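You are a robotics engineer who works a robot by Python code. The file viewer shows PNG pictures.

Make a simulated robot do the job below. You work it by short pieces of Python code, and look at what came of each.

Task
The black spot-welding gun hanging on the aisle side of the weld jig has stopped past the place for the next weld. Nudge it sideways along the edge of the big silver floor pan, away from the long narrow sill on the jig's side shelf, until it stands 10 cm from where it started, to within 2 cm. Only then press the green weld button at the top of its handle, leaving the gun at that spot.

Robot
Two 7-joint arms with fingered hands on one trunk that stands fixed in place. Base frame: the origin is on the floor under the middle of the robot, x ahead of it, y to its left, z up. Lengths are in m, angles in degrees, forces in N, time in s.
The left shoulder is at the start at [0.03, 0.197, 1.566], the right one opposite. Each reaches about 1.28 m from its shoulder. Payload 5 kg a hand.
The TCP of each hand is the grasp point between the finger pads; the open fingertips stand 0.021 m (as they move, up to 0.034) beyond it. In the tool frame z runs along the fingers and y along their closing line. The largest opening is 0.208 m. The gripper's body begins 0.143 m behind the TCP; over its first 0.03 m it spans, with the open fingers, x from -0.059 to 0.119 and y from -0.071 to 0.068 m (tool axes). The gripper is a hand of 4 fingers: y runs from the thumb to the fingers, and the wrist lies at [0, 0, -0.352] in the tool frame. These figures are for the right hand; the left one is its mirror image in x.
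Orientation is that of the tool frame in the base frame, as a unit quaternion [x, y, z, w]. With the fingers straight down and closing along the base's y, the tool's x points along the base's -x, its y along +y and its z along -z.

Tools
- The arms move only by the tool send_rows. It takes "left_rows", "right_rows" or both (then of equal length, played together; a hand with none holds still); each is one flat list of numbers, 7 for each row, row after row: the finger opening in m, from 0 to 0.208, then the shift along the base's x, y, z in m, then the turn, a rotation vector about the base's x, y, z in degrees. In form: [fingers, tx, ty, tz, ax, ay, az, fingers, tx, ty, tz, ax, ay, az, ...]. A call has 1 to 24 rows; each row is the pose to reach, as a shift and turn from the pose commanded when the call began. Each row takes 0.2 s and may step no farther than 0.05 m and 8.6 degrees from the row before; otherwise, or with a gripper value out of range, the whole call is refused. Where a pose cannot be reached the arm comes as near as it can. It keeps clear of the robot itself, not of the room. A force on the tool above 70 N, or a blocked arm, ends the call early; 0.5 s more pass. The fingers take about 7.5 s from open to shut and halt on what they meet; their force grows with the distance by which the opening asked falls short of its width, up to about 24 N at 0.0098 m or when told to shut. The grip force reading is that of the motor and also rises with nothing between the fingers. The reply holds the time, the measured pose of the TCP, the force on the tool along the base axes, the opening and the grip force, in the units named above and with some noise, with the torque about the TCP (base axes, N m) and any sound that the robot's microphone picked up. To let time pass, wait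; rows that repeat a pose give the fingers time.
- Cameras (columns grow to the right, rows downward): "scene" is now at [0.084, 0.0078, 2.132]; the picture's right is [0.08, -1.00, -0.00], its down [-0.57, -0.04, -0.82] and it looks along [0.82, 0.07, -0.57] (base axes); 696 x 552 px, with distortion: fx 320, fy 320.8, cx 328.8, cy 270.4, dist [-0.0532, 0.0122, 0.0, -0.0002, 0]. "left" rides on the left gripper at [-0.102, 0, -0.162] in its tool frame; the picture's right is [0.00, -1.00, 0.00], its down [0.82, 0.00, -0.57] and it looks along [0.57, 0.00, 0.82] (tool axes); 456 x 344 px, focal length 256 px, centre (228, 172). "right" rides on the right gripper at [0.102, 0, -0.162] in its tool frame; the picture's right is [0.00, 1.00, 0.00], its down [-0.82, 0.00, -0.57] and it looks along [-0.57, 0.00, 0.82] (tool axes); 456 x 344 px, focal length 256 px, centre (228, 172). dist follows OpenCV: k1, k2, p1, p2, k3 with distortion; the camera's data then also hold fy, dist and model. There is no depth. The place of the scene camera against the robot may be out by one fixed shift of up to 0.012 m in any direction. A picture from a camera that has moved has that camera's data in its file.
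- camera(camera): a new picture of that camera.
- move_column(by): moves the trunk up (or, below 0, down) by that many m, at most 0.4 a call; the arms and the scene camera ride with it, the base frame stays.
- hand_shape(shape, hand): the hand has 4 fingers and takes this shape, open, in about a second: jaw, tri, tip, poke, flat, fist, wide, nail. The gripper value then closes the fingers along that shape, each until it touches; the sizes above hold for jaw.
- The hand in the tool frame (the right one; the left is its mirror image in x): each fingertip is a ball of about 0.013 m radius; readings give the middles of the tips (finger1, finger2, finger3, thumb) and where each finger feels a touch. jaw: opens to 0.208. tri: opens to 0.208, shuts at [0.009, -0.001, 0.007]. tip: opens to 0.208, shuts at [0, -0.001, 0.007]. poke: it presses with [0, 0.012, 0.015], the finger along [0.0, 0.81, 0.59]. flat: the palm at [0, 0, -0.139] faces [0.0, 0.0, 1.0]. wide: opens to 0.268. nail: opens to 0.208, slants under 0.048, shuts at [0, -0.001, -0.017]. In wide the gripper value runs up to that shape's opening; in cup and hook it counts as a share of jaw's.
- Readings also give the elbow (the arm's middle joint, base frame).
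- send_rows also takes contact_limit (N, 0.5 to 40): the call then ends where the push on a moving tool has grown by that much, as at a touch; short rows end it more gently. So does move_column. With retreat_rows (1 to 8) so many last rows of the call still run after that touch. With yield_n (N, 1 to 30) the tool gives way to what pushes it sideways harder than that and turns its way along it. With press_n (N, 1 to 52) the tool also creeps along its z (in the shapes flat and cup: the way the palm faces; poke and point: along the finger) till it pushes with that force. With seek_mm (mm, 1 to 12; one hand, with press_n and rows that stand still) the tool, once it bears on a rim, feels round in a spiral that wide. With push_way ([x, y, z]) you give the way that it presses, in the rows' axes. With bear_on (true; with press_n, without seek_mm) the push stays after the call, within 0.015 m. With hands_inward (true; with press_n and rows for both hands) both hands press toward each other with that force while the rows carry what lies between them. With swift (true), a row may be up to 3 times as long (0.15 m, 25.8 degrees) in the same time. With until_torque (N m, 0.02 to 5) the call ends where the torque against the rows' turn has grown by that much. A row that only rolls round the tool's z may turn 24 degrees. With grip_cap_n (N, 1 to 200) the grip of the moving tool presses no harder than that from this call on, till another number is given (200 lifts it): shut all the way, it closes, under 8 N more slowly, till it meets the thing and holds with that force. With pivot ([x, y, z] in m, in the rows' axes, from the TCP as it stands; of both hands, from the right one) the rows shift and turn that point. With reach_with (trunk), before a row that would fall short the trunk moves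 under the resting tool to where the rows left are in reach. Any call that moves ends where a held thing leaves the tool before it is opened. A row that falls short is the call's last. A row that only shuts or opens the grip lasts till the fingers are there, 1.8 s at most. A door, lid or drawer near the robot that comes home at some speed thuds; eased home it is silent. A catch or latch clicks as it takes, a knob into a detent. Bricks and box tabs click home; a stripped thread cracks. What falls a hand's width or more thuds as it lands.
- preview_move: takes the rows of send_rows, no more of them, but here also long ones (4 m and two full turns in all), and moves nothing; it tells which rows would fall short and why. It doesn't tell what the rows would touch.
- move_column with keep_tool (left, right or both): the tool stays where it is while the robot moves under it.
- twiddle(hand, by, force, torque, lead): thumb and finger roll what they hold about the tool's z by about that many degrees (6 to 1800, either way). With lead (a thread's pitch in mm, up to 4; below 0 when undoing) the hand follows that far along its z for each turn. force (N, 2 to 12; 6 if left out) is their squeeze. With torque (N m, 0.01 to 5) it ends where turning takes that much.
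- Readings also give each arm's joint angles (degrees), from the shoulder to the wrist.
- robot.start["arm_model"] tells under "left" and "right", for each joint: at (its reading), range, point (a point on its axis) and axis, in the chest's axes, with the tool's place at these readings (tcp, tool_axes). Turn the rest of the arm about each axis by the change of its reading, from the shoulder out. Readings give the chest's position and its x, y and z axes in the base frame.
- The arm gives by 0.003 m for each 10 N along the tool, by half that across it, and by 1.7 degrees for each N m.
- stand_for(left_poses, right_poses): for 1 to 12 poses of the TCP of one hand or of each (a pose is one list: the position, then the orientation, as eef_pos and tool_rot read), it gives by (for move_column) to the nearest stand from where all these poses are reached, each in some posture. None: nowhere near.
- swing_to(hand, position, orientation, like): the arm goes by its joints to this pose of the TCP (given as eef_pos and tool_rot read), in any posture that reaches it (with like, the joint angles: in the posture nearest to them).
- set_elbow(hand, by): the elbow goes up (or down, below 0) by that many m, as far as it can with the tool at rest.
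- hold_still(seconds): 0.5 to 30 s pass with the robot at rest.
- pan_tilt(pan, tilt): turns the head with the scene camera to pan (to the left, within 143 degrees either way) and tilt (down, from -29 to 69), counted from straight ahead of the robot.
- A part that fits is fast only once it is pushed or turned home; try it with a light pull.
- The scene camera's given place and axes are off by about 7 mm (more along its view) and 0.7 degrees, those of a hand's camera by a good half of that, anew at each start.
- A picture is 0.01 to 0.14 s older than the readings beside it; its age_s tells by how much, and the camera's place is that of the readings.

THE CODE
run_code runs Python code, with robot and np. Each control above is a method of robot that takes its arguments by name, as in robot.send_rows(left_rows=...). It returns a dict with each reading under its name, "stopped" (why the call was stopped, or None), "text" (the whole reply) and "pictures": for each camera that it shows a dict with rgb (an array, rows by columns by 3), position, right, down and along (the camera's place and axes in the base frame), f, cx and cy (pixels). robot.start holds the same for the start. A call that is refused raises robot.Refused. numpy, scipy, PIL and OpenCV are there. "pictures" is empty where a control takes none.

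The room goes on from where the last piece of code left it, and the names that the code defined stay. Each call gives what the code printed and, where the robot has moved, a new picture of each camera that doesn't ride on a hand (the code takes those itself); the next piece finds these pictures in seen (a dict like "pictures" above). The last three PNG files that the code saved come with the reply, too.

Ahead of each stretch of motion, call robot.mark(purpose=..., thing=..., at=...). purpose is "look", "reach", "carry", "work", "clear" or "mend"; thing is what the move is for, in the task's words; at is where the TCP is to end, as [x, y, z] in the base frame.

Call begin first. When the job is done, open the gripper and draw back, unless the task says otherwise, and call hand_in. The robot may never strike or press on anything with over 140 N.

Request:
begin()

```text
The code runs in /workdir/runs/start0.
t: 0.0
left_eef_pos: [0.7197, 0.1958, 0.8271]
left_tool_rot: [0.0, 1.0, 0.001, 0.0]
left_wrist_force: [-0.6, 1.1, 0.4]
left_ft_torque: [0.02, 0.0, 0.01]
left_finger_gap: 0.208
left_finger_force: 0.2
left_shape: jaw
left_fingertips: [[-0.0376, 0.1173, 0.0077], [0.0004, 0.1169, 0.0078], [0.0365, 0.1169, 0.0076], [0.0001, -0.1197, 0.0066]]
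left_joint angles: [-4.5, 84.7, -23.7, 74.6, 9.5, 22.0, 83.2]
left_elbow: [0.5111, 0.1797, 1.578]
right_eef_pos: [0.5577, -0.1975, 1.267]
right_tool_rot: [0.0, 1.0, 0.0, 0.0]
right_wrist_force: [0.5, 0.3, -0.3]
right_ft_torque: [-0.01, -0.01, -0.01]
right_finger_gap: 0.208
right_finger_force: 0.1
right_shape: jaw
right_fingertips: [[0.0376, 0.1163, 0.0094], [-0.0002, 0.1159, 0.009], [-0.0364, 0.1162, 0.0086], [0.0006, -0.1194, 0.0059]]
right_joint angles: [-0.6, 26.8, 1.9, 121.8, -35.7, 37.6, -58.1]
right_elbow: [0.2827, -0.3315, 1.9512]
trunk travel left (down, up): [-0.418, 0.072]
chest position: [0.0061, -0.0012, 1.564]
chest axes: [[1.0, 0.0, -0.0043], [0.0, 1.0, 0.0003], [0.0043, -0.0003, 1.0]]
head pan, tilt: [4.5, 34.3]
at 0 s; pictures: scene
```

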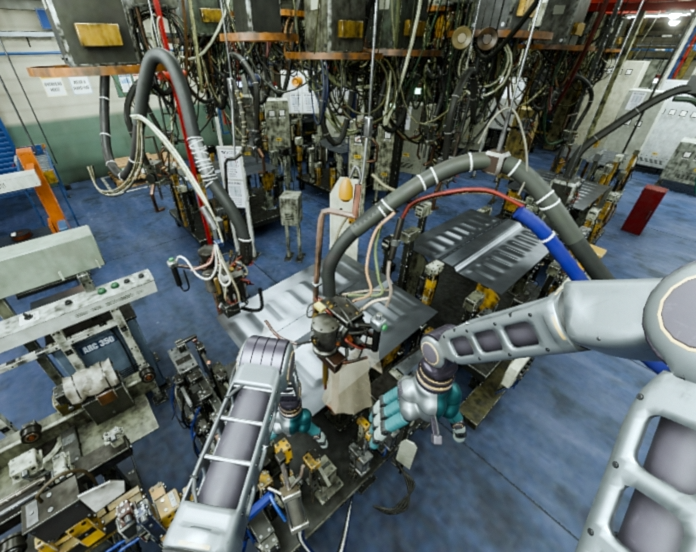

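```python
from PIL import Image
import cv2, json
print(robot.start.keys())
P={}
for c in ['scene','left','right']:
    r=robot.camera(camera=c)
    p=r['pictures'][c]; P[c]=p
    print(c,{k:v for k,v in p.items() if k!='rgb'})
def save(p,name,box=None,s=2):
    im=Image.fromarray(p['rgb'])
    if box: im=im.crop(box)
    im=im.resize((int(im.width*s),int(im.height*s)),Image.LANCZOS); im.save(name)
save(P['scene'],'s.png',(200,180,520,480),4)
save(P['left'],'l.png');save(P['right'],'r.png')
print(robot.start['arm_model'])
```

```text
dict_keys(['stopped', 'text', 't', 'left_eef_pos', 'left_tool_rot', 'left_wrist_force', 'left_ft_torque', 'left_finger_gap', 'left_finger_force', 'left_shape', 'left_fingertips', 'left_joint angles', 'left_elbow', 'right_eef_pos', 'right_tool_rot', 'right_wrist_force', 'right_ft_torque', 'right_finger_gap', 'right_finger_force', 'right_shape', 'right_fingertips', 'right_joint angles', 'right_elbow', 'trunk travel left (down, up)', 'chest position', 'chest axes', 'head pan, tilt', 'pictures', 'arm_model'])
scene {'position': array([0.084 , 0.0078, 2.132 ]), 'right': array([ 7.880e-02, -9.969e-01, -6.000e-04]), 'down': array([-0.5659, -0.0443, -0.8233]), 'along': array([ 0.8207,  0.0653, -0.5676]), 'f': 320.0, 'cx': 328.8, 'cy': 270.4, 'fy': 320.8, 'dist': array([-0.0532,  0.0122,  0.    , -0.0002,  0.    ]), 'model': 'radial', 'age_s': 0.031}
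left {'position': array([0.8224, 0.1969, 0.9889]), 'right': array([ 3.1e-03, -1.0e+00, -3.0e-04]), 'down': array([-0.8198, -0.0027,  0.5726]), 'along': array([-0.5726, -0.0016, -0.8198]), 'f': 256.1, 'cx': 228.0, 'cy': 172.0, 'age_s': 0.024}
right {'position': array([ 0.4561, -0.1959,  1.4276]), 'right': array([0.0057, 1.    , 0.0014]), 'down': array([ 0.8208, -0.0054,  0.5713]), 'along': array([ 0.5713, -0.0021, -0.8208]), 'f': 256.1, 'cx': 228.0, 'cy': 172.0, 'age_s': 0.032}
{'left': {'at': [-4.47, 84.69, -23.68, 74.62, 9.45, 21.99, 83.21], 'range': [[-129.0, 129.0], [-84.0, 118.0], [-147.0, 147.0], [2.0, 147.0], [-164.0, 164.0], [-115.0, 115.0], [-172.0, 172.0]], 'point': [[0.024, 0.1362, -0.1654], [0.0232, 0.1973, 0.0018], [0.1656, 0.1914, 0.0187], [0.5031, 0.18, 0.0154], [0.5965, 0.1839, -0.099], [0.7103, 0.1971, -0.3766], [0.7108, 0.1971, -0.4466]], 'axis': [[-0.004, 0.3432, 0.9393], [0.0794, 0.9364, -0.3418], [-0.9922, 0.0412, -0.1178], [0.0341, 0.9975, 0.0615], [-0.3789, -0.044, 0.9244], [-0.1183, 0.993, -0.0012], [-0.0076, 0.0003, 1.0]], 'slides': [False, False, False, False, False, False, False], 'tcp': [0.7129, 0.197, -0.7287], 'tool_axes': [[-1.0, 0.0001, -0.0076], [0.0001, 1.0, -0.0003], [0.0076, -0.0003, -1.0]]}, 'right': {'at': [-0.57, 26.82, 1.86, 121.75, -35.71, 37.63, -58.05], 'range': [[-129.0, 129.0], [-84.0, 118.0], [-147.0, 147.0], [2.0, 147.0], [-164.0, 164.0], [-115.0, 115.0], [-172.0, 172.0]], 'point': [[0.024, -0.1355, -0.1653], [0.0232, -0.1965, 0.0019], [0.0875, -0.2397, 0.1227], [0.2759, -0.3324, 0.3871], [0.3866, -0.2934, 0.2974], [0.544, -0.1964, 0.0608], [0.5445, -0.1964, -0.0092]], 'axis': [[0.0041, 0.3427, -0.9395], [-0.0113, 0.9394, 0.3426], [0.4476, -0.3016, 0.8419], [-0.0404, 0.9336, 0.356], [0.5241, 0.3231, -0.788], [-0.5293, 0.8484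, -0.0042], [0.0076, -0.0002, -1.0]], 'slides': [False, False, False, False, False, False, False], 'tcp': [0.5466, -0.1965, -0.2913], 'tool_axes': [[-1.0, -0.0002, -0.0076], [-0.0002, 1.0, -0.0002], [0.0076, -0.0002, -1.0]]}}
at 0 s; pictures: s.png, l.png, r.png
```

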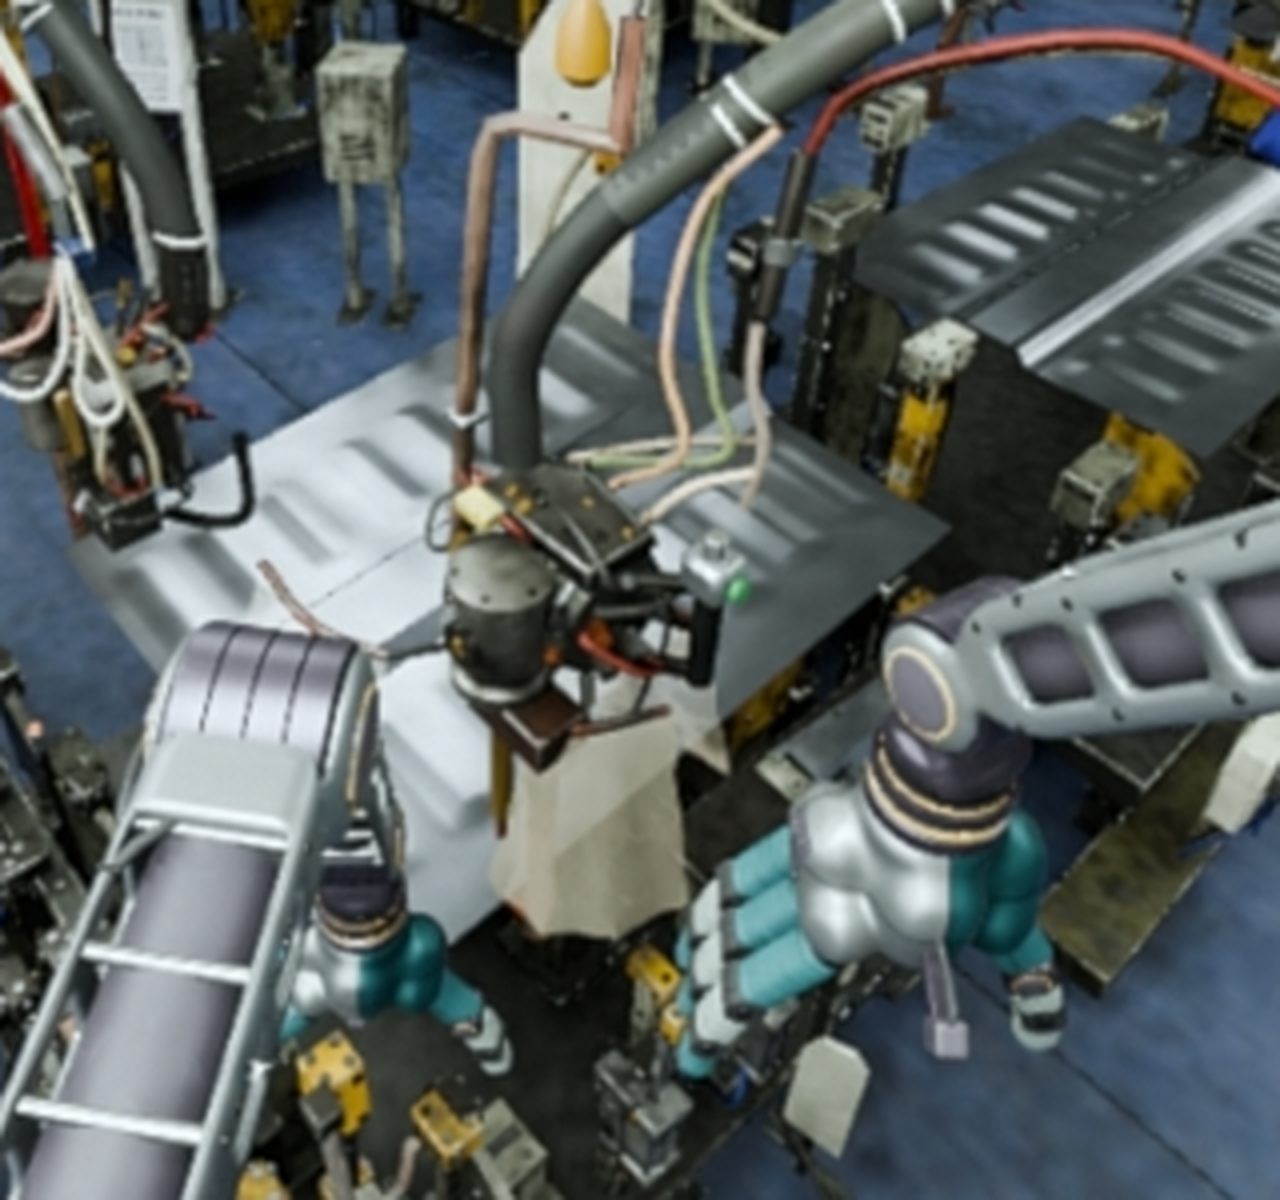

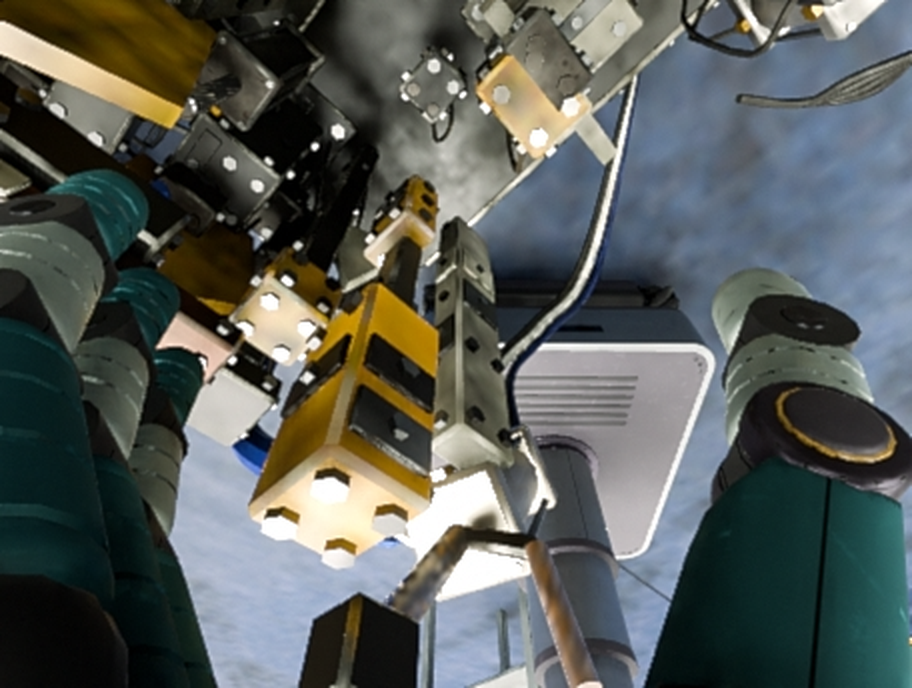

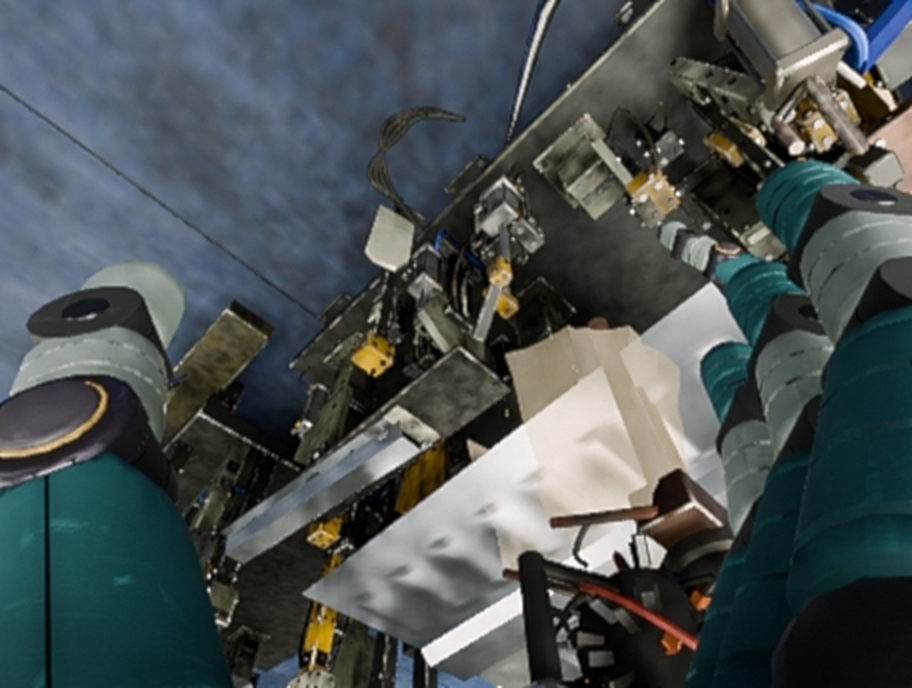

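```python
def avg(c,n=6):
    ps=[robot.camera(camera=c)['pictures'][c] for i in range(n)]
    p=dict(ps[-1]); p['rgb']=np.mean([q['rgb'].astype(float) for q in ps],0).round().astype(np.uint8)
    for k in ['position','right','down','along']:
        p[k]=np.mean([q[k] for q in ps],0)
    return p
S0=avg('scene');R0=avg('right');L0=avg('left')
def grid(p,name,box=None,s=4,step=10,gam=1.0):
    a=p['rgb']
    if gam!=1: a=(255*(a/255.)**gam).astype(np.uint8)
    if box is None: box=(0,0,a.shape[1],a.shape[0])
    im=Image.fromarray(a).crop(box)
    im=np.array(im.resize((int(im.width*s),int(im.height*s)),Image.BICUBIC))
    for u in range((box[0]//step+1)*step,box[2],step):
        x=int((u-box[0]+.5)*s); cv2.line(im,(x,0),(x,8),(255,255,0),1); cv2.line(im,(x,im.shape[0]-8),(x,im.shape[0]),(255,255,0),1)
        cv2.putText(im,str(u),(x-12,20),0,0.4,(255,255,0),1)
        for v in range((box[1]//step+1)*step,box[3],step):
            y=int((v-box[1]+.5)*s); cv2.circle(im,(x,y),1,(255,0,255),-1)
    for v in range((box[1]//step+1)*step,box[3],step):
        y=int((v-box[1]+.5)*s); cv2.line(im,(0,y),(8,y),(255,255,0),1)
        cv2.putText(im,str(v),(10,y+4),0,0.4,(255,255,0),1)
    Image.fromarray(im).save(name)
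grid(S0,'s.png',(290,270,450,430),7,10,0.75)
grid(R0,'r.png',(100,130,400,344),4,20,0.75)
save(S0,'f.png',None,2)
```

```text
at 0 s; pictures: s.png, r.png, f.png
```

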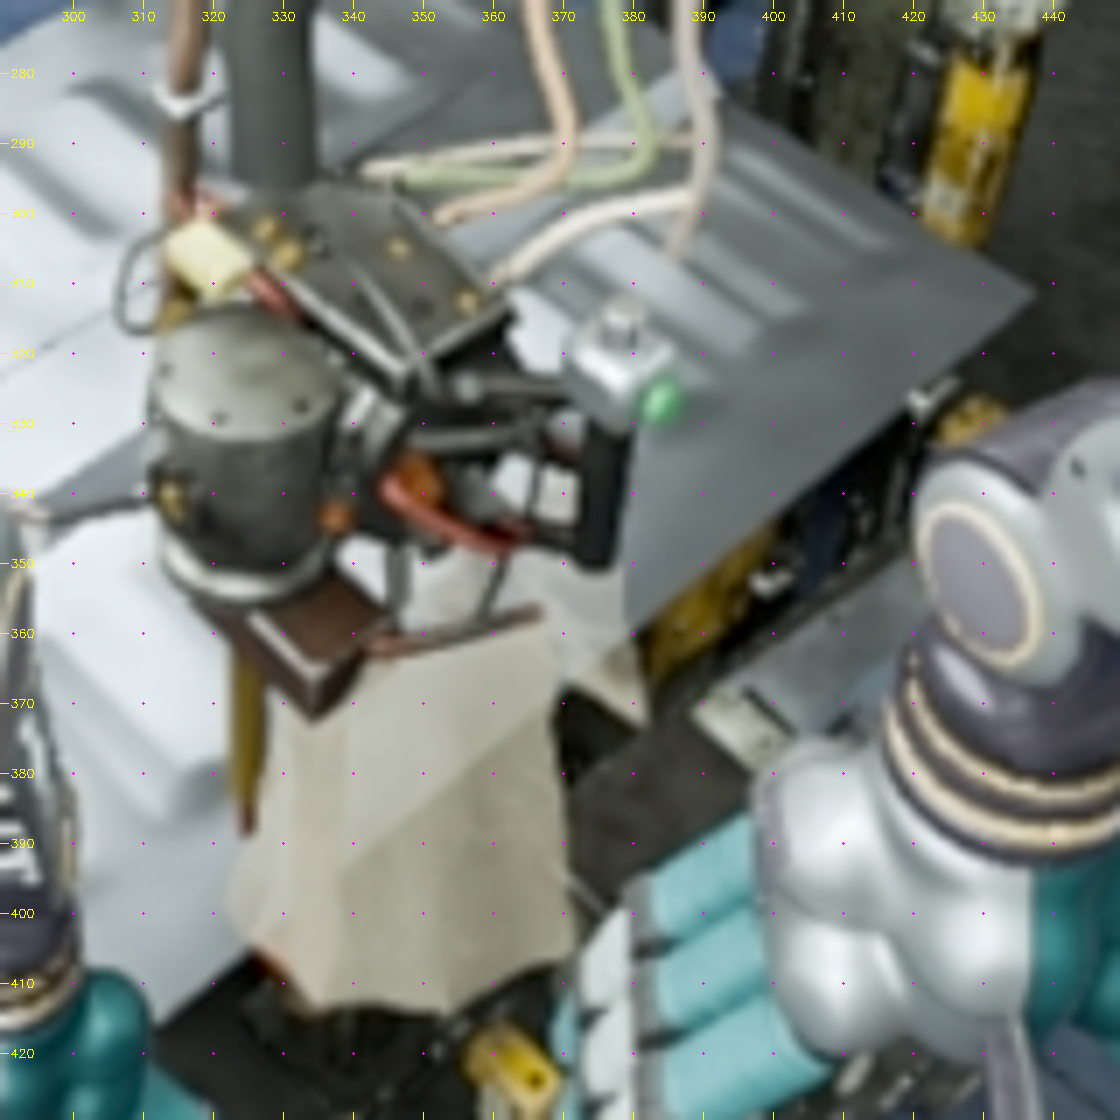

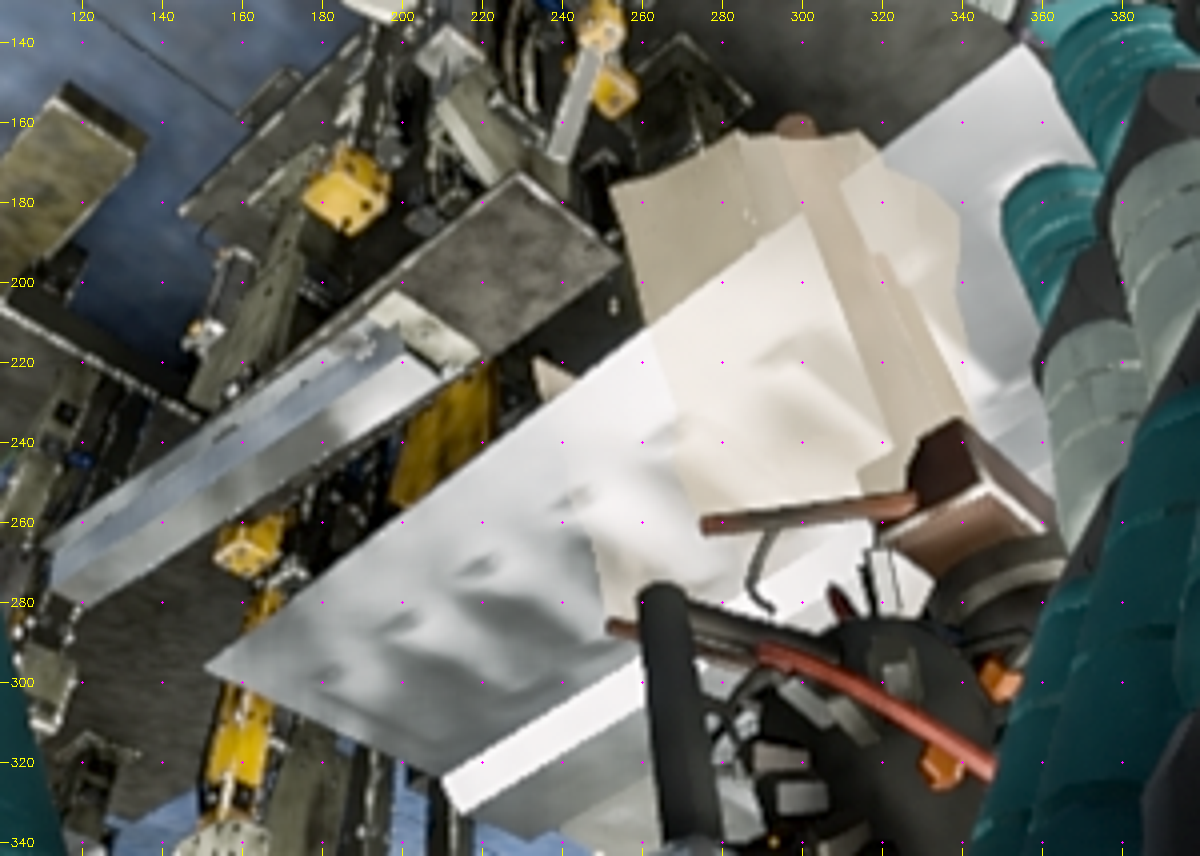

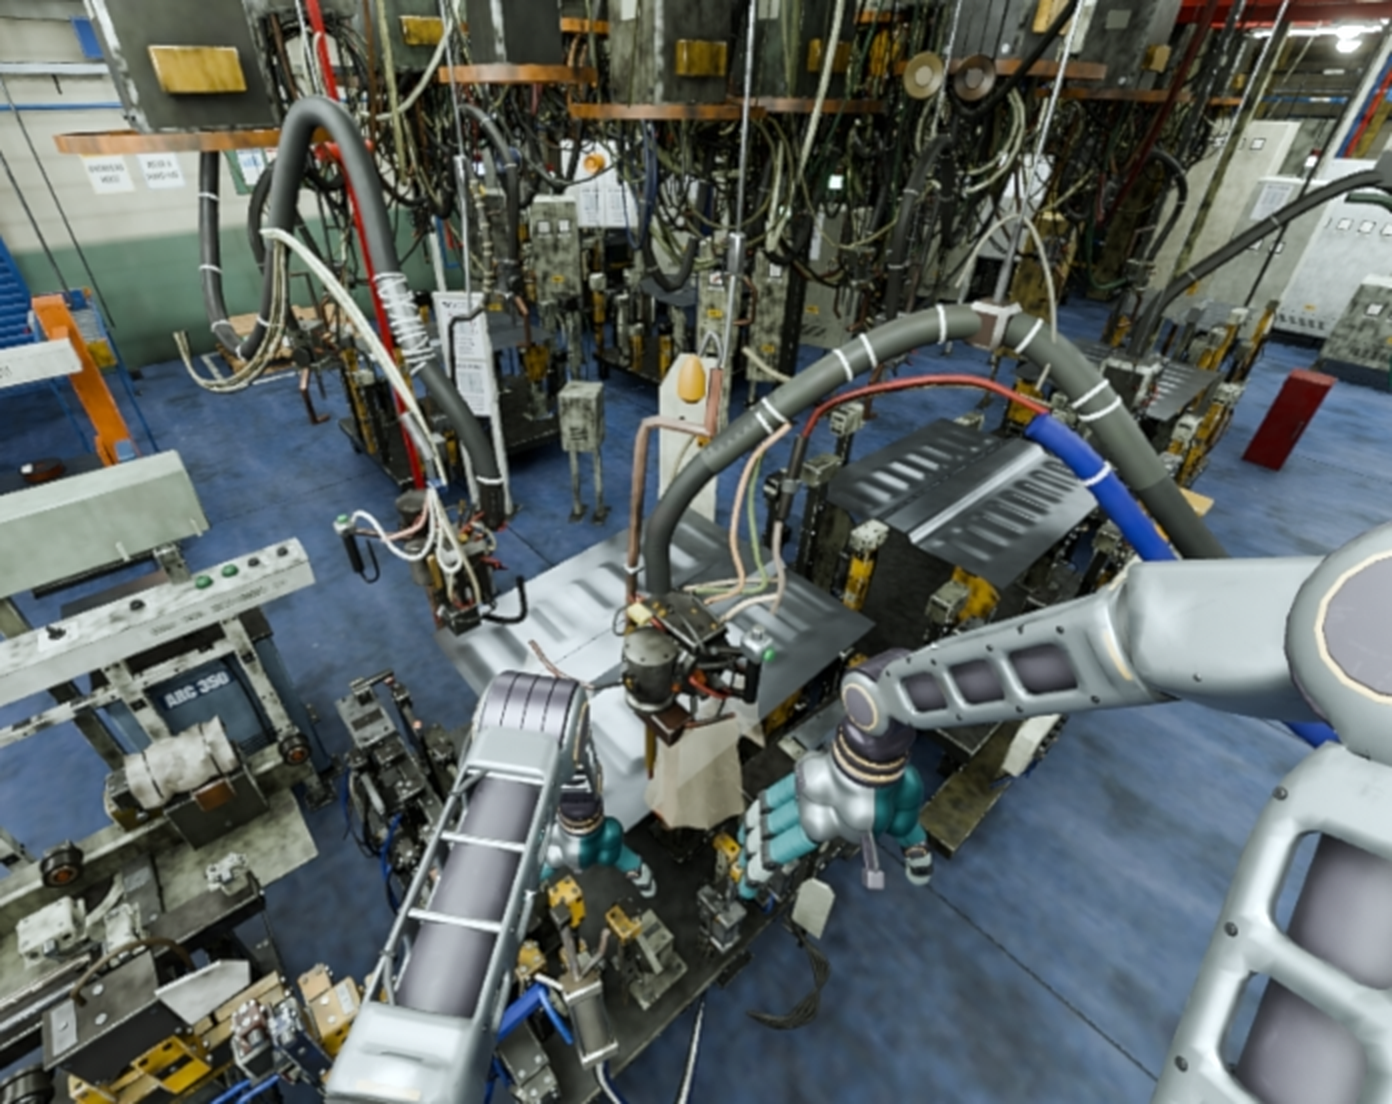

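```python
def ray(p,uv):
    if 'dist' in p:
        K=np.array([[p['f'],0,p['cx']],[0,p['fy'],p['cy']],[0,0,1]])
        x,y=cv2.undistortPoints(np.array([[uv]],float),K,np.array(p['dist']))[0,0]
    else: x,y=(uv[0]-p['cx'])/p['f'],(uv[1]-p['cy'])/p['f']
    d=p['along']+x*p['right']+y*p['down']; return np.array(p['position']),d/np.linalg.norm(d)
def proj(p,X):
    d=np.array(X)-p['position']; x,y=d@p['right']/(d@p['along']),d@p['down']/(d@p['along'])
    if 'dist' in p:
        k1,k2,p1,p2,k3=p['dist'];r2=x*x+y*y;k=1+k1*r2+k2*r2*r2
        x,y=x*k+2*p1*x*y+p2*(r2+2*x*x),y*k+p1*(r2+2*y*y)+2*p2*x*y
    return np.array([p['cx']+p['f']*x,p['cy']+p.get('fy',p['f'])*y])
def tri(*obs):
    A=np.zeros((3,3));b=np.zeros(3)
    for p,uv in obs:
        o,d=ray(p,uv);M=np.eye(3)-np.outer(d,d);A+=M;b+=M@o
    X=np.linalg.solve(A,b)
    return X,[np.round(proj(p,X)-uv,1) for p,uv in obs]
def onz(p,uv,z):
    o,d=ray(p,uv);return o+d*(z-o[2])/d[2]
np.set_printoptions(precision=4,suppress=True)
F={'pan':((437.5,311.3),(150.5,296.5)),'rod':((367,357),(275,260.5)),'blkb':((334.5,372.5),(339,234)),'blkt':((334.5,366),(346.5,250)),'hb':((374.5,349.5),(265,279)),'or1':((337.5,343.3),(349.5,299.5)),'or2':((349.5,338),(334.5,321)),'bag':((371.5,406),(252,176)),'bag2':((381.5,373),(233,218))}
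for k,(a,b) in F.items(): print(k,*tri((S0,a),(R0,b)))
for z in [0.8,0.85,0.9]:
    a=onz(S0,(437.5,311.3),z);b=onz(S0,(312,416.5),z);c=onz(R0,(150.5,296.5),z);d=onz(R0,(354,140.5),z)
    print(z,a,b,c,d,np.degrees(np.arctan2(*(b-a)[1::-1])),np.degrees(np.arctan2(*(d-c)[1::-1])))
for z in [1.25,1.3,1.35,1.4]: print(onz(S0,(384,327),z),onz(S0,(376.5,330),z))
```

```text
pan [ 1.6928 -0.5824  0.7336] [array([0.9, 0.1]), array([ 1.2, -0. ])]
rod [ 1.0347 -0.0805  1.0127] [array([-1.2,  1.1]), array([-1.9,  2.1])]
blkb [0.9254 0.0565 1.0257] [array([-1.3,  2.3]), array([-1.9,  4.1])]
blkt [0.9245 0.0568 1.0704] [array([-1.3,  2. ]), array([-2. ,  3.8])]
hb [ 1.0413 -0.1109  1.0594] [array([-1. ,  0.7]), array([-1.7,  1.5])]
or1 [0.9815 0.0487 1.1471] [array([-1.2,  1.3]), array([-2. ,  2.8])]
or2 [0.9739 0.001  1.1916] [array([-1.1,  1. ]), array([-2. ,  2.4])]
bag [ 0.9623 -0.1214  0.7429] [array([-0.8,  2.4]), array([-1. ,  3.2])]
bag2 [ 1.2102 -0.1846  0.6827] [array([-1.1,  1.1]), array([-1.4,  1.5])]
0.8 [ 1.6167 -0.5488  0.8   ] [0.8663 0.1454 0.8   ] [ 1.5746 -0.5508  0.8   ] [0.7896 0.1499 0.8   ] 137.2286612776484 138.24769036057234
0.85 [ 1.5592 -0.5279  0.85  ] [0.8369 0.1402 0.85  ] [ 1.4855 -0.5225  0.85  ] [0.763  0.1223 0.85  ] 137.2286612776484 138.24769036057234
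0.9 [ 1.5016 -0.507   0.9   ] [0.8076 0.135  0.9   ] [ 1.3964 -0.4943  0.9   ] [0.7365 0.0948 0.9   ] 137.2286612776484 138.24769036057234
[ 0.9916 -0.1345  1.25  ] [ 0.9732 -0.1048  1.25  ]
[ 0.9402 -0.1264  1.3   ] [ 0.9228 -0.0984  1.3   ]
[ 0.8887 -0.1183  1.35  ] [ 0.8724 -0.092   1.35  ]
[ 0.8373 -0.1103  1.4   ] [ 0.822  -0.0856  1.4   ]
at 0 s; pictures: none, as the robot has not moved
```

```python
from scipy.spatial.transform import Rotation as Ro
st=robot.start
def tips(r,h):
    R=Ro.from_quat(r[h+'_tool_rot']);return np.array(r[h+'_eef_pos'])+R.apply(r[h+'_fingertips'])
def over(p,name,pts,box=None,s=4,step=20,gam=0.8,rad=0.013):
    grid(p,name,box,s,step,gam); im=np.array(Image.open(name))
    if box is None: box=(0,0)
    for X in pts:
        uv=proj(p,X);d=(np.array(X)-p['position'])@p['along']
        if d<=0: continue
        c=(int((uv[0]-box[0]+.5)*s),int((uv[1]-box[1]+.5)*s))
        cv2.circle(im,c,max(2,int(rad/d*p['f']*s)),(255,0,0),1);cv2.circle(im,c,1,(255,0,0),-1)
    Image.fromarray(im).save(name)
pts=list(tips(st,'left'))+list(tips(st,'right'))+[R0['position'],L0['position'],np.array(st['right_eef_pos'])+[0,0,.352]]
over(S0,'s.png',pts,(260,330,480,470),6,10)
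over(R0,'r.png',pts[:8],(0,0,456,344),3,20)
grid(S0,'h.png',(355,300,400,360),18,5,0.7)
```

```text
at 0 s; pictures: s.png, r.png, h.png
```

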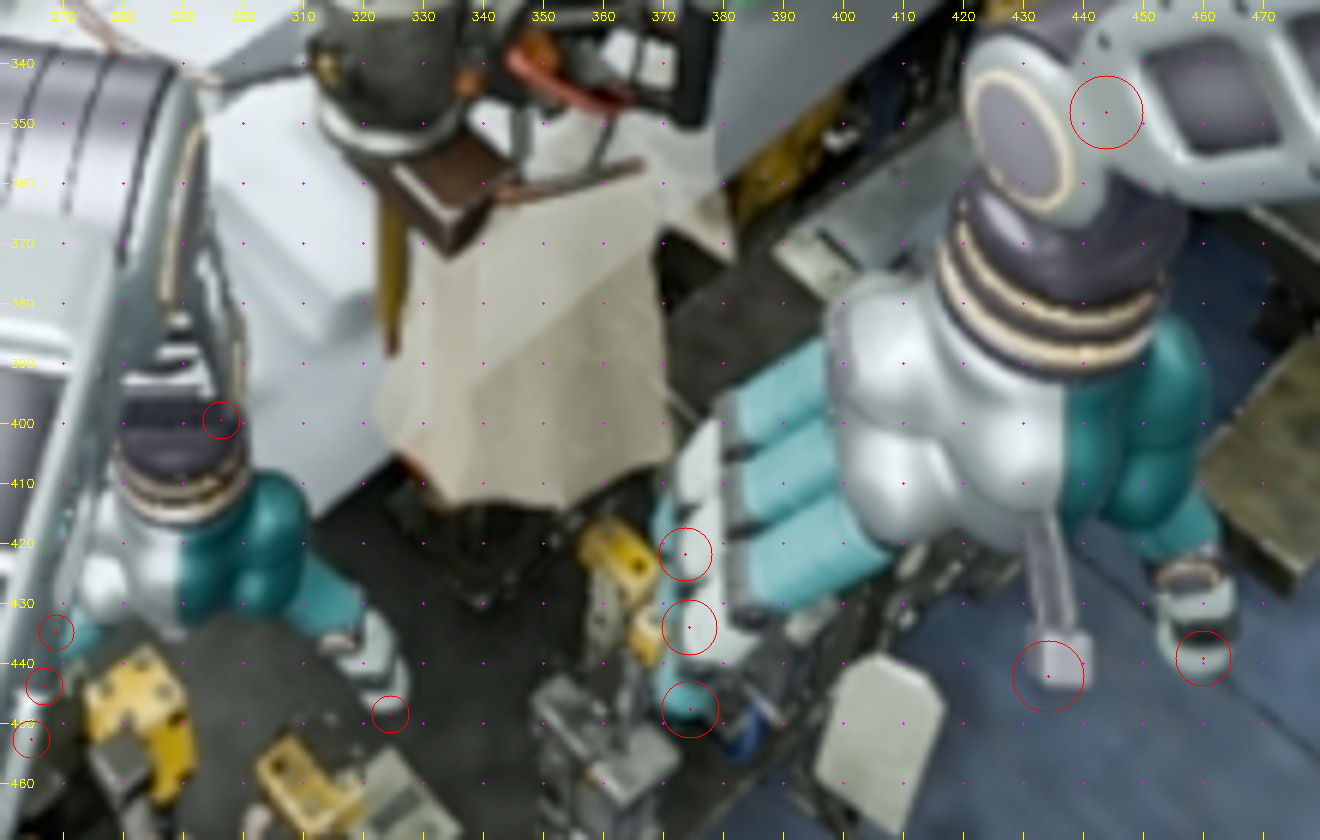

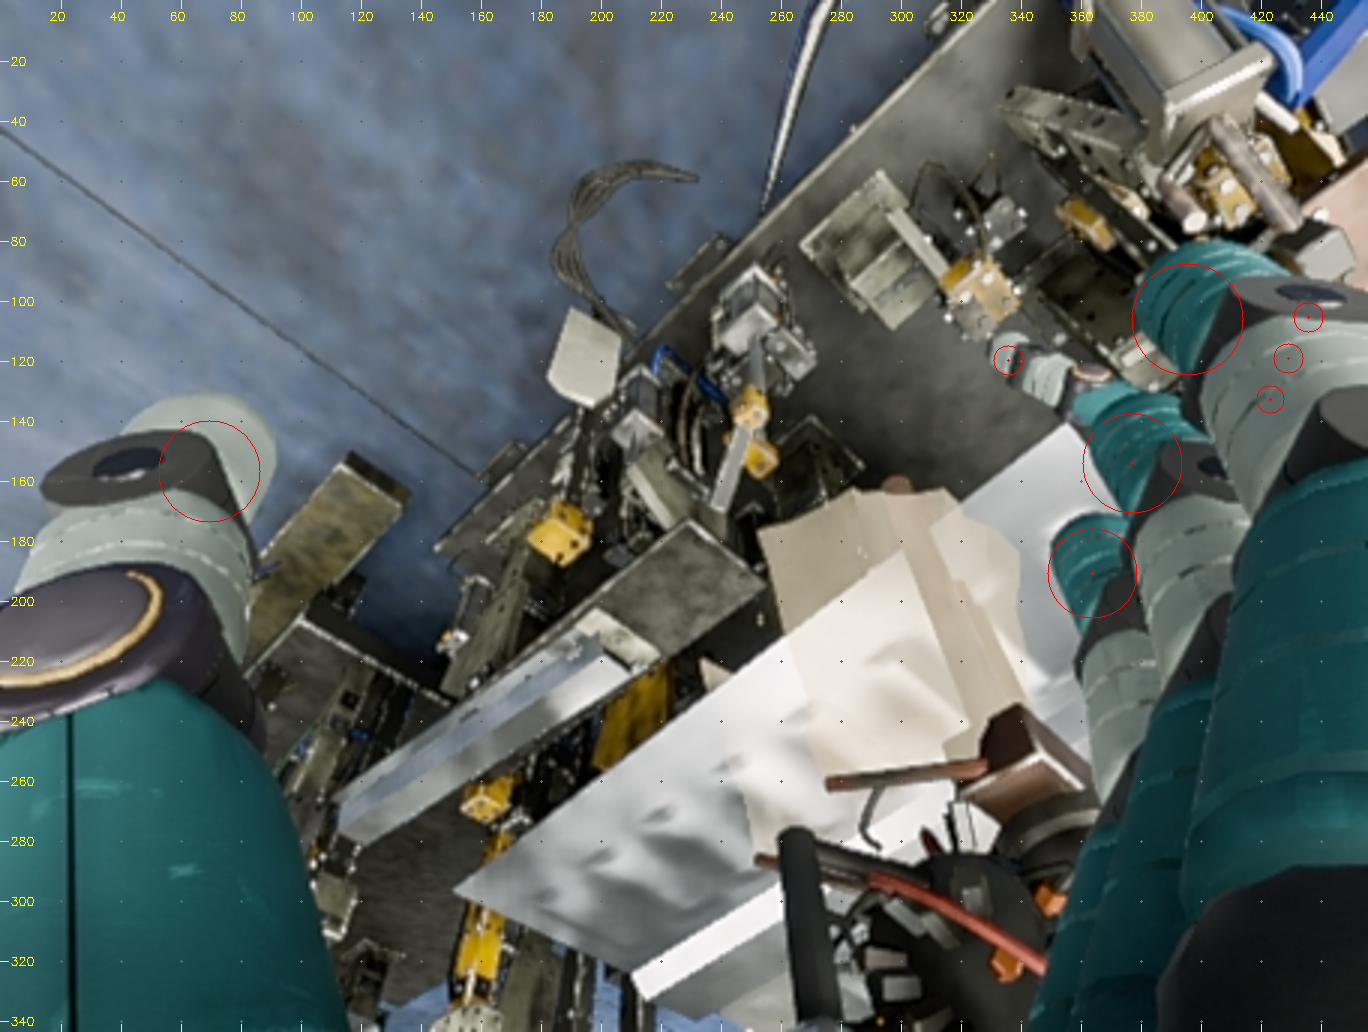

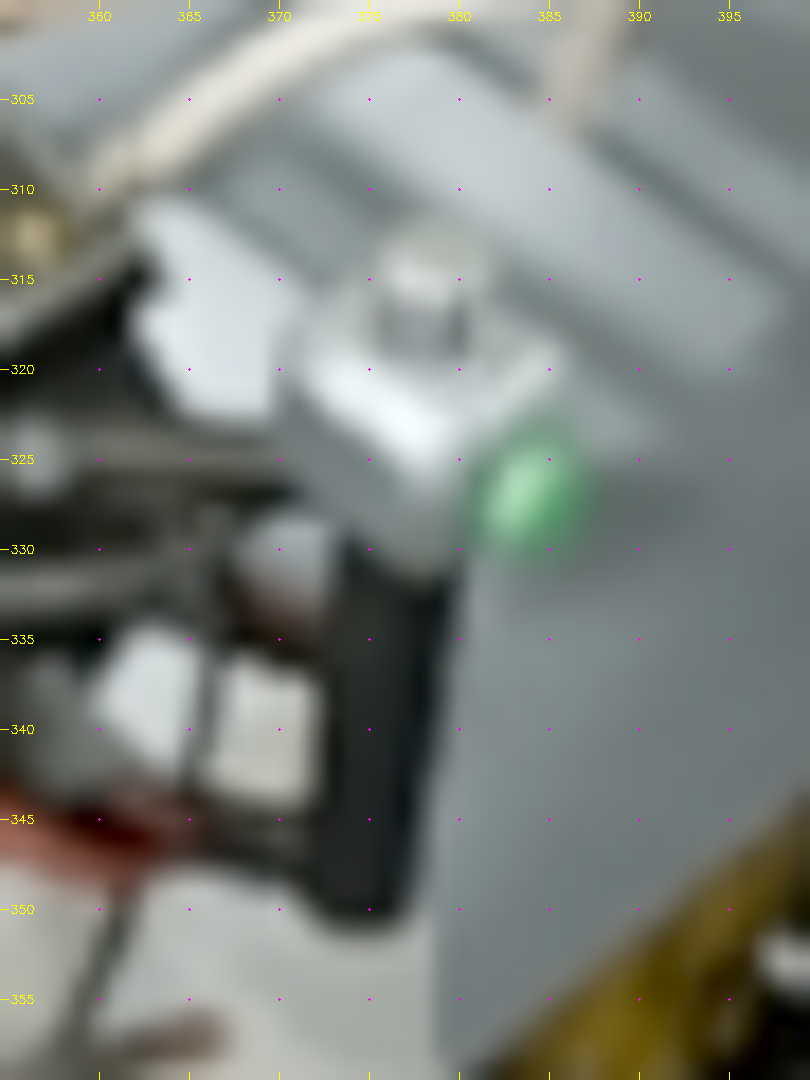

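```python
dS=np.array([1,3.3]);dR=np.array([0.5,2.5])
G={}
for k,(a,b) in F.items():
    G[k],er=tri((S0,a+dS),(R0,b+dR));print(k,G[k],er)
z=G['pan'][2]
a=onz(S0,(437.5,311.3)+dS,z);b=onz(S0,(312,416.5)+dS,z);c=onz(R0,(150.5,296.5)+dR,z);d=onz(R0,(354,140.5)+dR,z)
print(z,a,b,c,d,np.degrees(np.arctan2(*(b-a)[1::-1])),np.degrees(np.arctan2(*(d-c)[1::-1])))
for z in [1.15,1.175,1.2,1.225]: print(onz(S0,(384,327)+dS,z),onz(S0,(378,319)+dS,z))
def frame(yaw,pitch,roll=0):
    # z along heading yaw, pitched down; roll 0: tool x down / y left
    z=np.array([np.cos(np.radians(yaw))*np.cos(np.radians(pitch)),np.sin(np.radians(yaw))*np.cos(np.radians(pitch)),-np.sin(np.radians(pitch))])
    y=np.array([-np.sin(np.radians(yaw)),np.cos(np.radians(yaw)),0]);x=np.cross(y,z)
    return Ro.from_matrix(np.c_[x,y,z])*Ro.from_euler('z',roll,degrees=True)
p0=np.array(st['right_eef_pos']);Q0=Ro.from_quat(st['right_tool_rot'])
for yaw,pitch,roll,pos in [(47.5,20,0,(1.04,-.11,1.11)),(47.5,0,0,(1.04,-.11,1.11)),(10,20,0,(1.05,-.13,1.11)),(0,10,0,(1.05,-.13,1.11)),(30,25,0,(0.9,-.25,1.17))]:
    Q=frame(yaw,pitch,roll)
    r=robot.preview_move(right_rows=[0.1,*(np.array(pos)-p0),*(Q*Q0.inv()).as_rotvec(degrees=True)])
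    print(yaw,pitch,roll,r['text'])
```

```text
pan [ 1.5717 -0.5442  0.8131] [array([0.1, 0. ]), array([ 0.2, -0. ])]
rod [ 0.9933 -0.0852  1.0458] [array([-0.5,  0.4]), array([-0.7,  0.8])]
blkb [0.9023 0.0478 1.0452] [array([-0.5,  0.8]), array([-0.8,  1.5])]
blkt [0.9018 0.0482 1.0877] [array([-0.5,  0.7]), array([-0.8,  1.3])]
hb [ 0.9992 -0.1139  1.0898] [array([-0.4,  0.3]), array([-0.6,  0.5])]
or1 [0.9562 0.0402 1.1617] [array([-0.4,  0.4]), array([-0.7,  0.9])]
or2 [ 0.9481 -0.006   1.2049] [array([-0.4,  0.3]), array([-0.7,  0.8])]
bag [ 0.9221 -0.1234  0.7968] [array([-0.2,  0.4]), array([-0.2,  0.6])]
bag2 [ 1.1233 -0.1807  0.7755] [array([-0.3,  0.3]), array([-0.4,  0.4])]
0.8131292572633968 [ 1.5717 -0.5435  0.8131] [0.8436 0.1378 0.8131] [ 1.5717 -0.5448  0.8131] [0.7903 0.1461 0.8131] 136.9011704228561 138.518980713243
[ 1.0749 -0.1537  1.15  ] [ 1.1221 -0.1304  1.15  ]
[ 1.0497 -0.1496  1.175 ] [ 1.0956 -0.1269  1.175 ]
[ 1.0245 -0.1455  1.2   ] [ 1.0692 -0.1234  1.2   ]
[ 0.9993 -0.1413  1.225 ] [ 1.0428 -0.1199  1.225 ]
47.5 20 0 every row is in reach
right fingertips at the last pose, as now bent (base frame): [[0.95, -0.034, 1.073], [0.959, -0.025, 1.107], [0.967, -0.015, 1.142], [1.13, -0.186, 1.108]]
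47.5 0 0 every row is in reach
right fingertips at the last pose, as now bent (base frame): [[0.959, -0.024, 1.073], [0.959, -0.024, 1.11], [0.959, -0.024, 1.147], [1.13, -0.185, 1.111]]
10 20 0 every row is in reach
right fingertips at the last pose, as now bent (base frame): [[1.024, -0.016, 1.073], [1.037, -0.014, 1.107], [1.049, -0.011, 1.142], [1.075, -0.245, 1.108]]
0 10 0 every row is in reach
right fingertips at the last pose, as now bent (base frame): [[1.051, -0.013, 1.072], [1.057, -0.013, 1.109], [1.064, -0.013, 1.145], [1.054, -0.248, 1.109]]
30 25 0 every row is in reach
right fingertips at the last pose, as now bent (base frame): [[0.834, -0.153, 1.133], [0.848, -0.145, 1.167], [0.861, -0.137, 1.2], [0.963, -0.35, 1.168]]
at 0 s; pictures: scene
```

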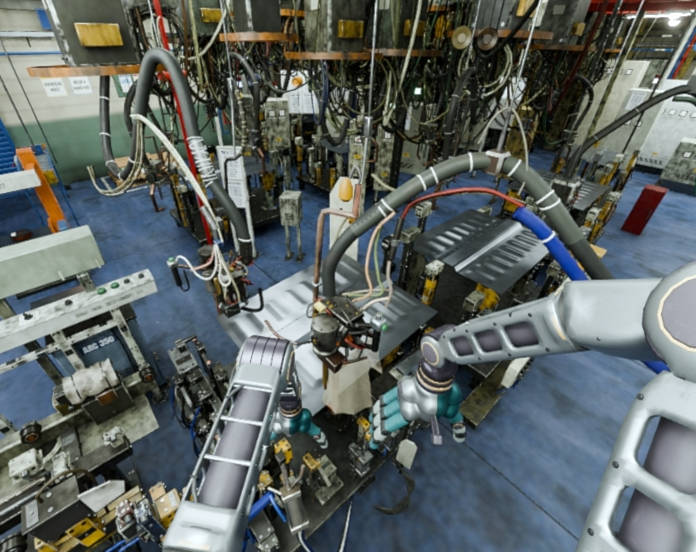

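```python
e=np.array([np.cos(np.radians(137.7)),np.sin(np.radians(137.7)),0]);n=np.array([-e[1],e[0],0]);print(e,n)
H=np.array([0.997,-0.114,1.155])
robot.mark(purpose='reach',thing='handle of the black spot-welding gun',at=list(map(float,H-0.035*e)))
r=robot.hand_shape(shape='poke',hand='right');print(r['text'])
S1=avg('scene',3);R1=avg('right',3)
over(S1,'s.png',tips(r,'right'),(360,340,500,470),7,10)
over(R1,'r.png',tips(r,'right'),(0,0,456,344),2,20)
```

```text
[-0.7396  0.673   0.    ] [-0.673  -0.7396  0.    ]
t: 1.6
left_eef_pos: [0.7197, 0.1954, 0.8274]
left_tool_rot: [0.0, 1.0, 0.001, 0.0]
left_wrist_force: [0.2, -0.7, -0.1]
left_ft_torque: [0.01, 0.02, 0.03]
left_finger_gap: 0.208
left_finger_force: 0.1
left_shape: jaw
left_fingertips: [[-0.0376, 0.1173, 0.0077], [0.0004, 0.1169, 0.0078], [0.0365, 0.1169, 0.0076], [0.0001, -0.1197, 0.0066]]
left_joint angles: [-4.5, 84.7, -23.7, 74.6, 9.5, 22.1, 83.3]
left_elbow: [0.5061, 0.1809, 1.5759]
right_eef_pos: [0.5579, -0.1979, 1.2674]
right_tool_rot: [0.0, 1.0, 0.001, 0.0]
right_wrist_force: [-0.1, -0.4, 0.6]
right_ft_torque: [0.03, 0.03, 0.01]
right_finger_gap: 0.0002
right_finger_force: 0.2
right_shape: poke
right_fingertips: [[0.0368, 0.0161, -0.0503], [0.0005, 0.0192, -0.0503], [-0.0376, 0.0156, -0.051], [0.0, 0.0007, 0.0046]]
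right_joint angles: [-0.4, 26.8, 1.9, 121.7, -35.6, 37.7, -58.3]
right_elbow: [0.2814, -0.3345, 1.9505]
trunk travel left (down, up): [-0.418, 0.072]
chest position: [0.0061, -0.0013, 1.564]
chest axes: [[1.0, 0.0, -0.0043], [0.0, 1.0, 0.0003], [0.0043, -0.0003, 1.0]]
head pan, tilt: [4.5, 34.3]
at 2 s; pictures: scene, s.png, r.png
```

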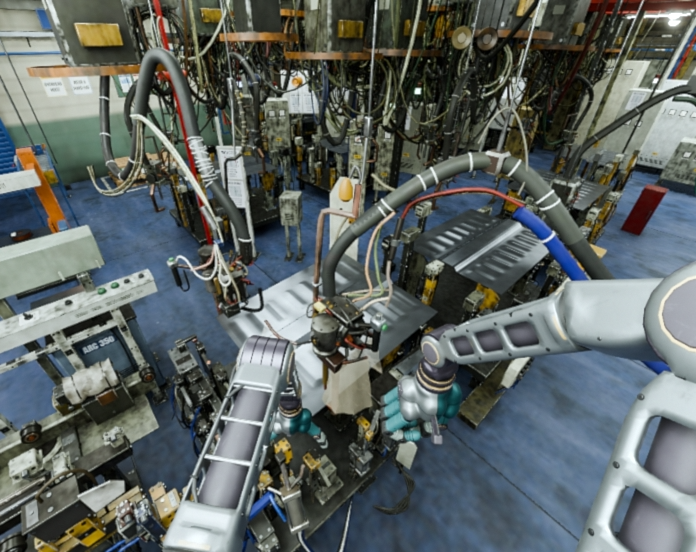

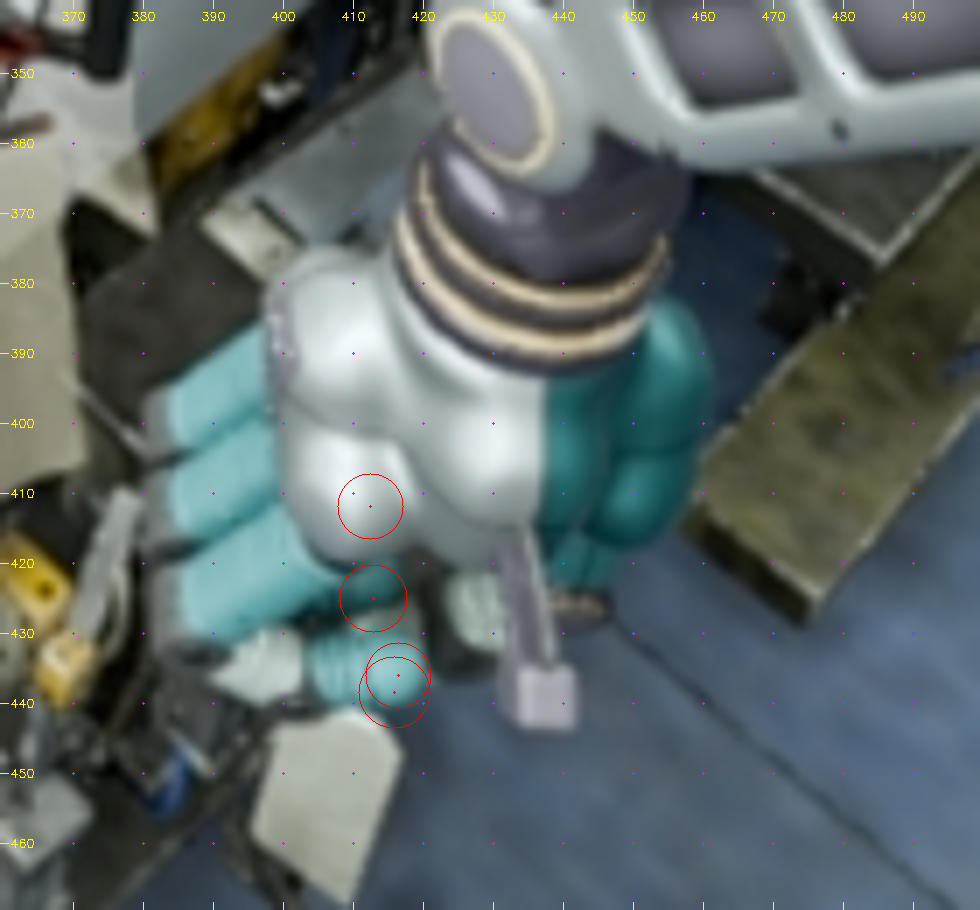

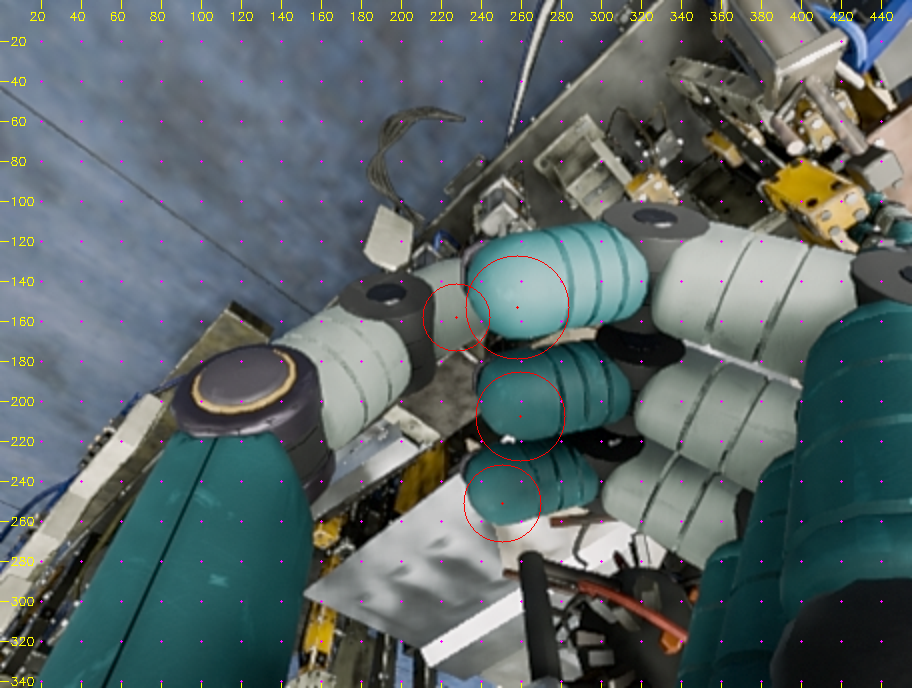

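```python
from scipy.spatial.transform import Slerp
cmd={'p':np.array(st['right_eef_pos']),'Q':Ro.from_quat(st['right_tool_rot'])}
def camat(p,Q):
    return {'position':p+Q.apply([0.102,0,-0.162]),'right':Q.apply([0,1,0]),'down':Q.apply([-0.8192,0,-0.5736]),'along':Q.apply([-0.5736,0,0.8192]),'f':256.1,'cx':228,'cy':172,'rgb':R1['rgb']}
def mkrows(p1,Q1=None,N=10,via=None,ease=True,g=0.0):
    p0,Q0=cmd['p'],cmd['Q'];Q1=Q0 if Q1 is None else Q1;p1=np.array(p1,float)
    rv=(Q1*Q0.inv()).as_rotvec(degrees=True);rows=[]
    for i in range(1,N+1):
        t=i/N;s=(0.5*t+0.5*(3*t*t-2*t**3)) if ease else t
        p=p0+(p1-p0)*s if via is None else (1-s)**2*p0+2*s*(1-s)*np.array(via)+s*s*p1
        rows+= [g,*(p-p0),*(rv*s)]
    return [float(x) for x in rows]
Qw=frame(50,10)
Pa=np.array([0.80,-0.27,1.22])
B=np.array([0.979,-0.138,1.245])
c=camat(Pa,Qw)
over(c,'pred.png',[B,H,H+[0,0,.065],H-[0,0,.065],G['or1'],G['blkt']],None,2,20)
rows=mkrows(Pa,Qw,16)
print(np.linalg.norm(np.diff(np.array(rows).reshape(-1,7)[:,4:],axis=0),axis=1).max())
print(robot.preview_move(right_rows=rows)['text'])
grid(S1,'s.png',(440,130,696,400),4,20)
```

```text
7.169830779442804
every row is in reach
right fingertips at the last pose, as now bent (base frame): [[0.75, -0.302, 1.193], [0.752, -0.295, 1.229], [0.758, -0.293, 1.266], [0.801, -0.265, 1.22]]
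at 2 s; pictures: scene, pred.png, s.png
```

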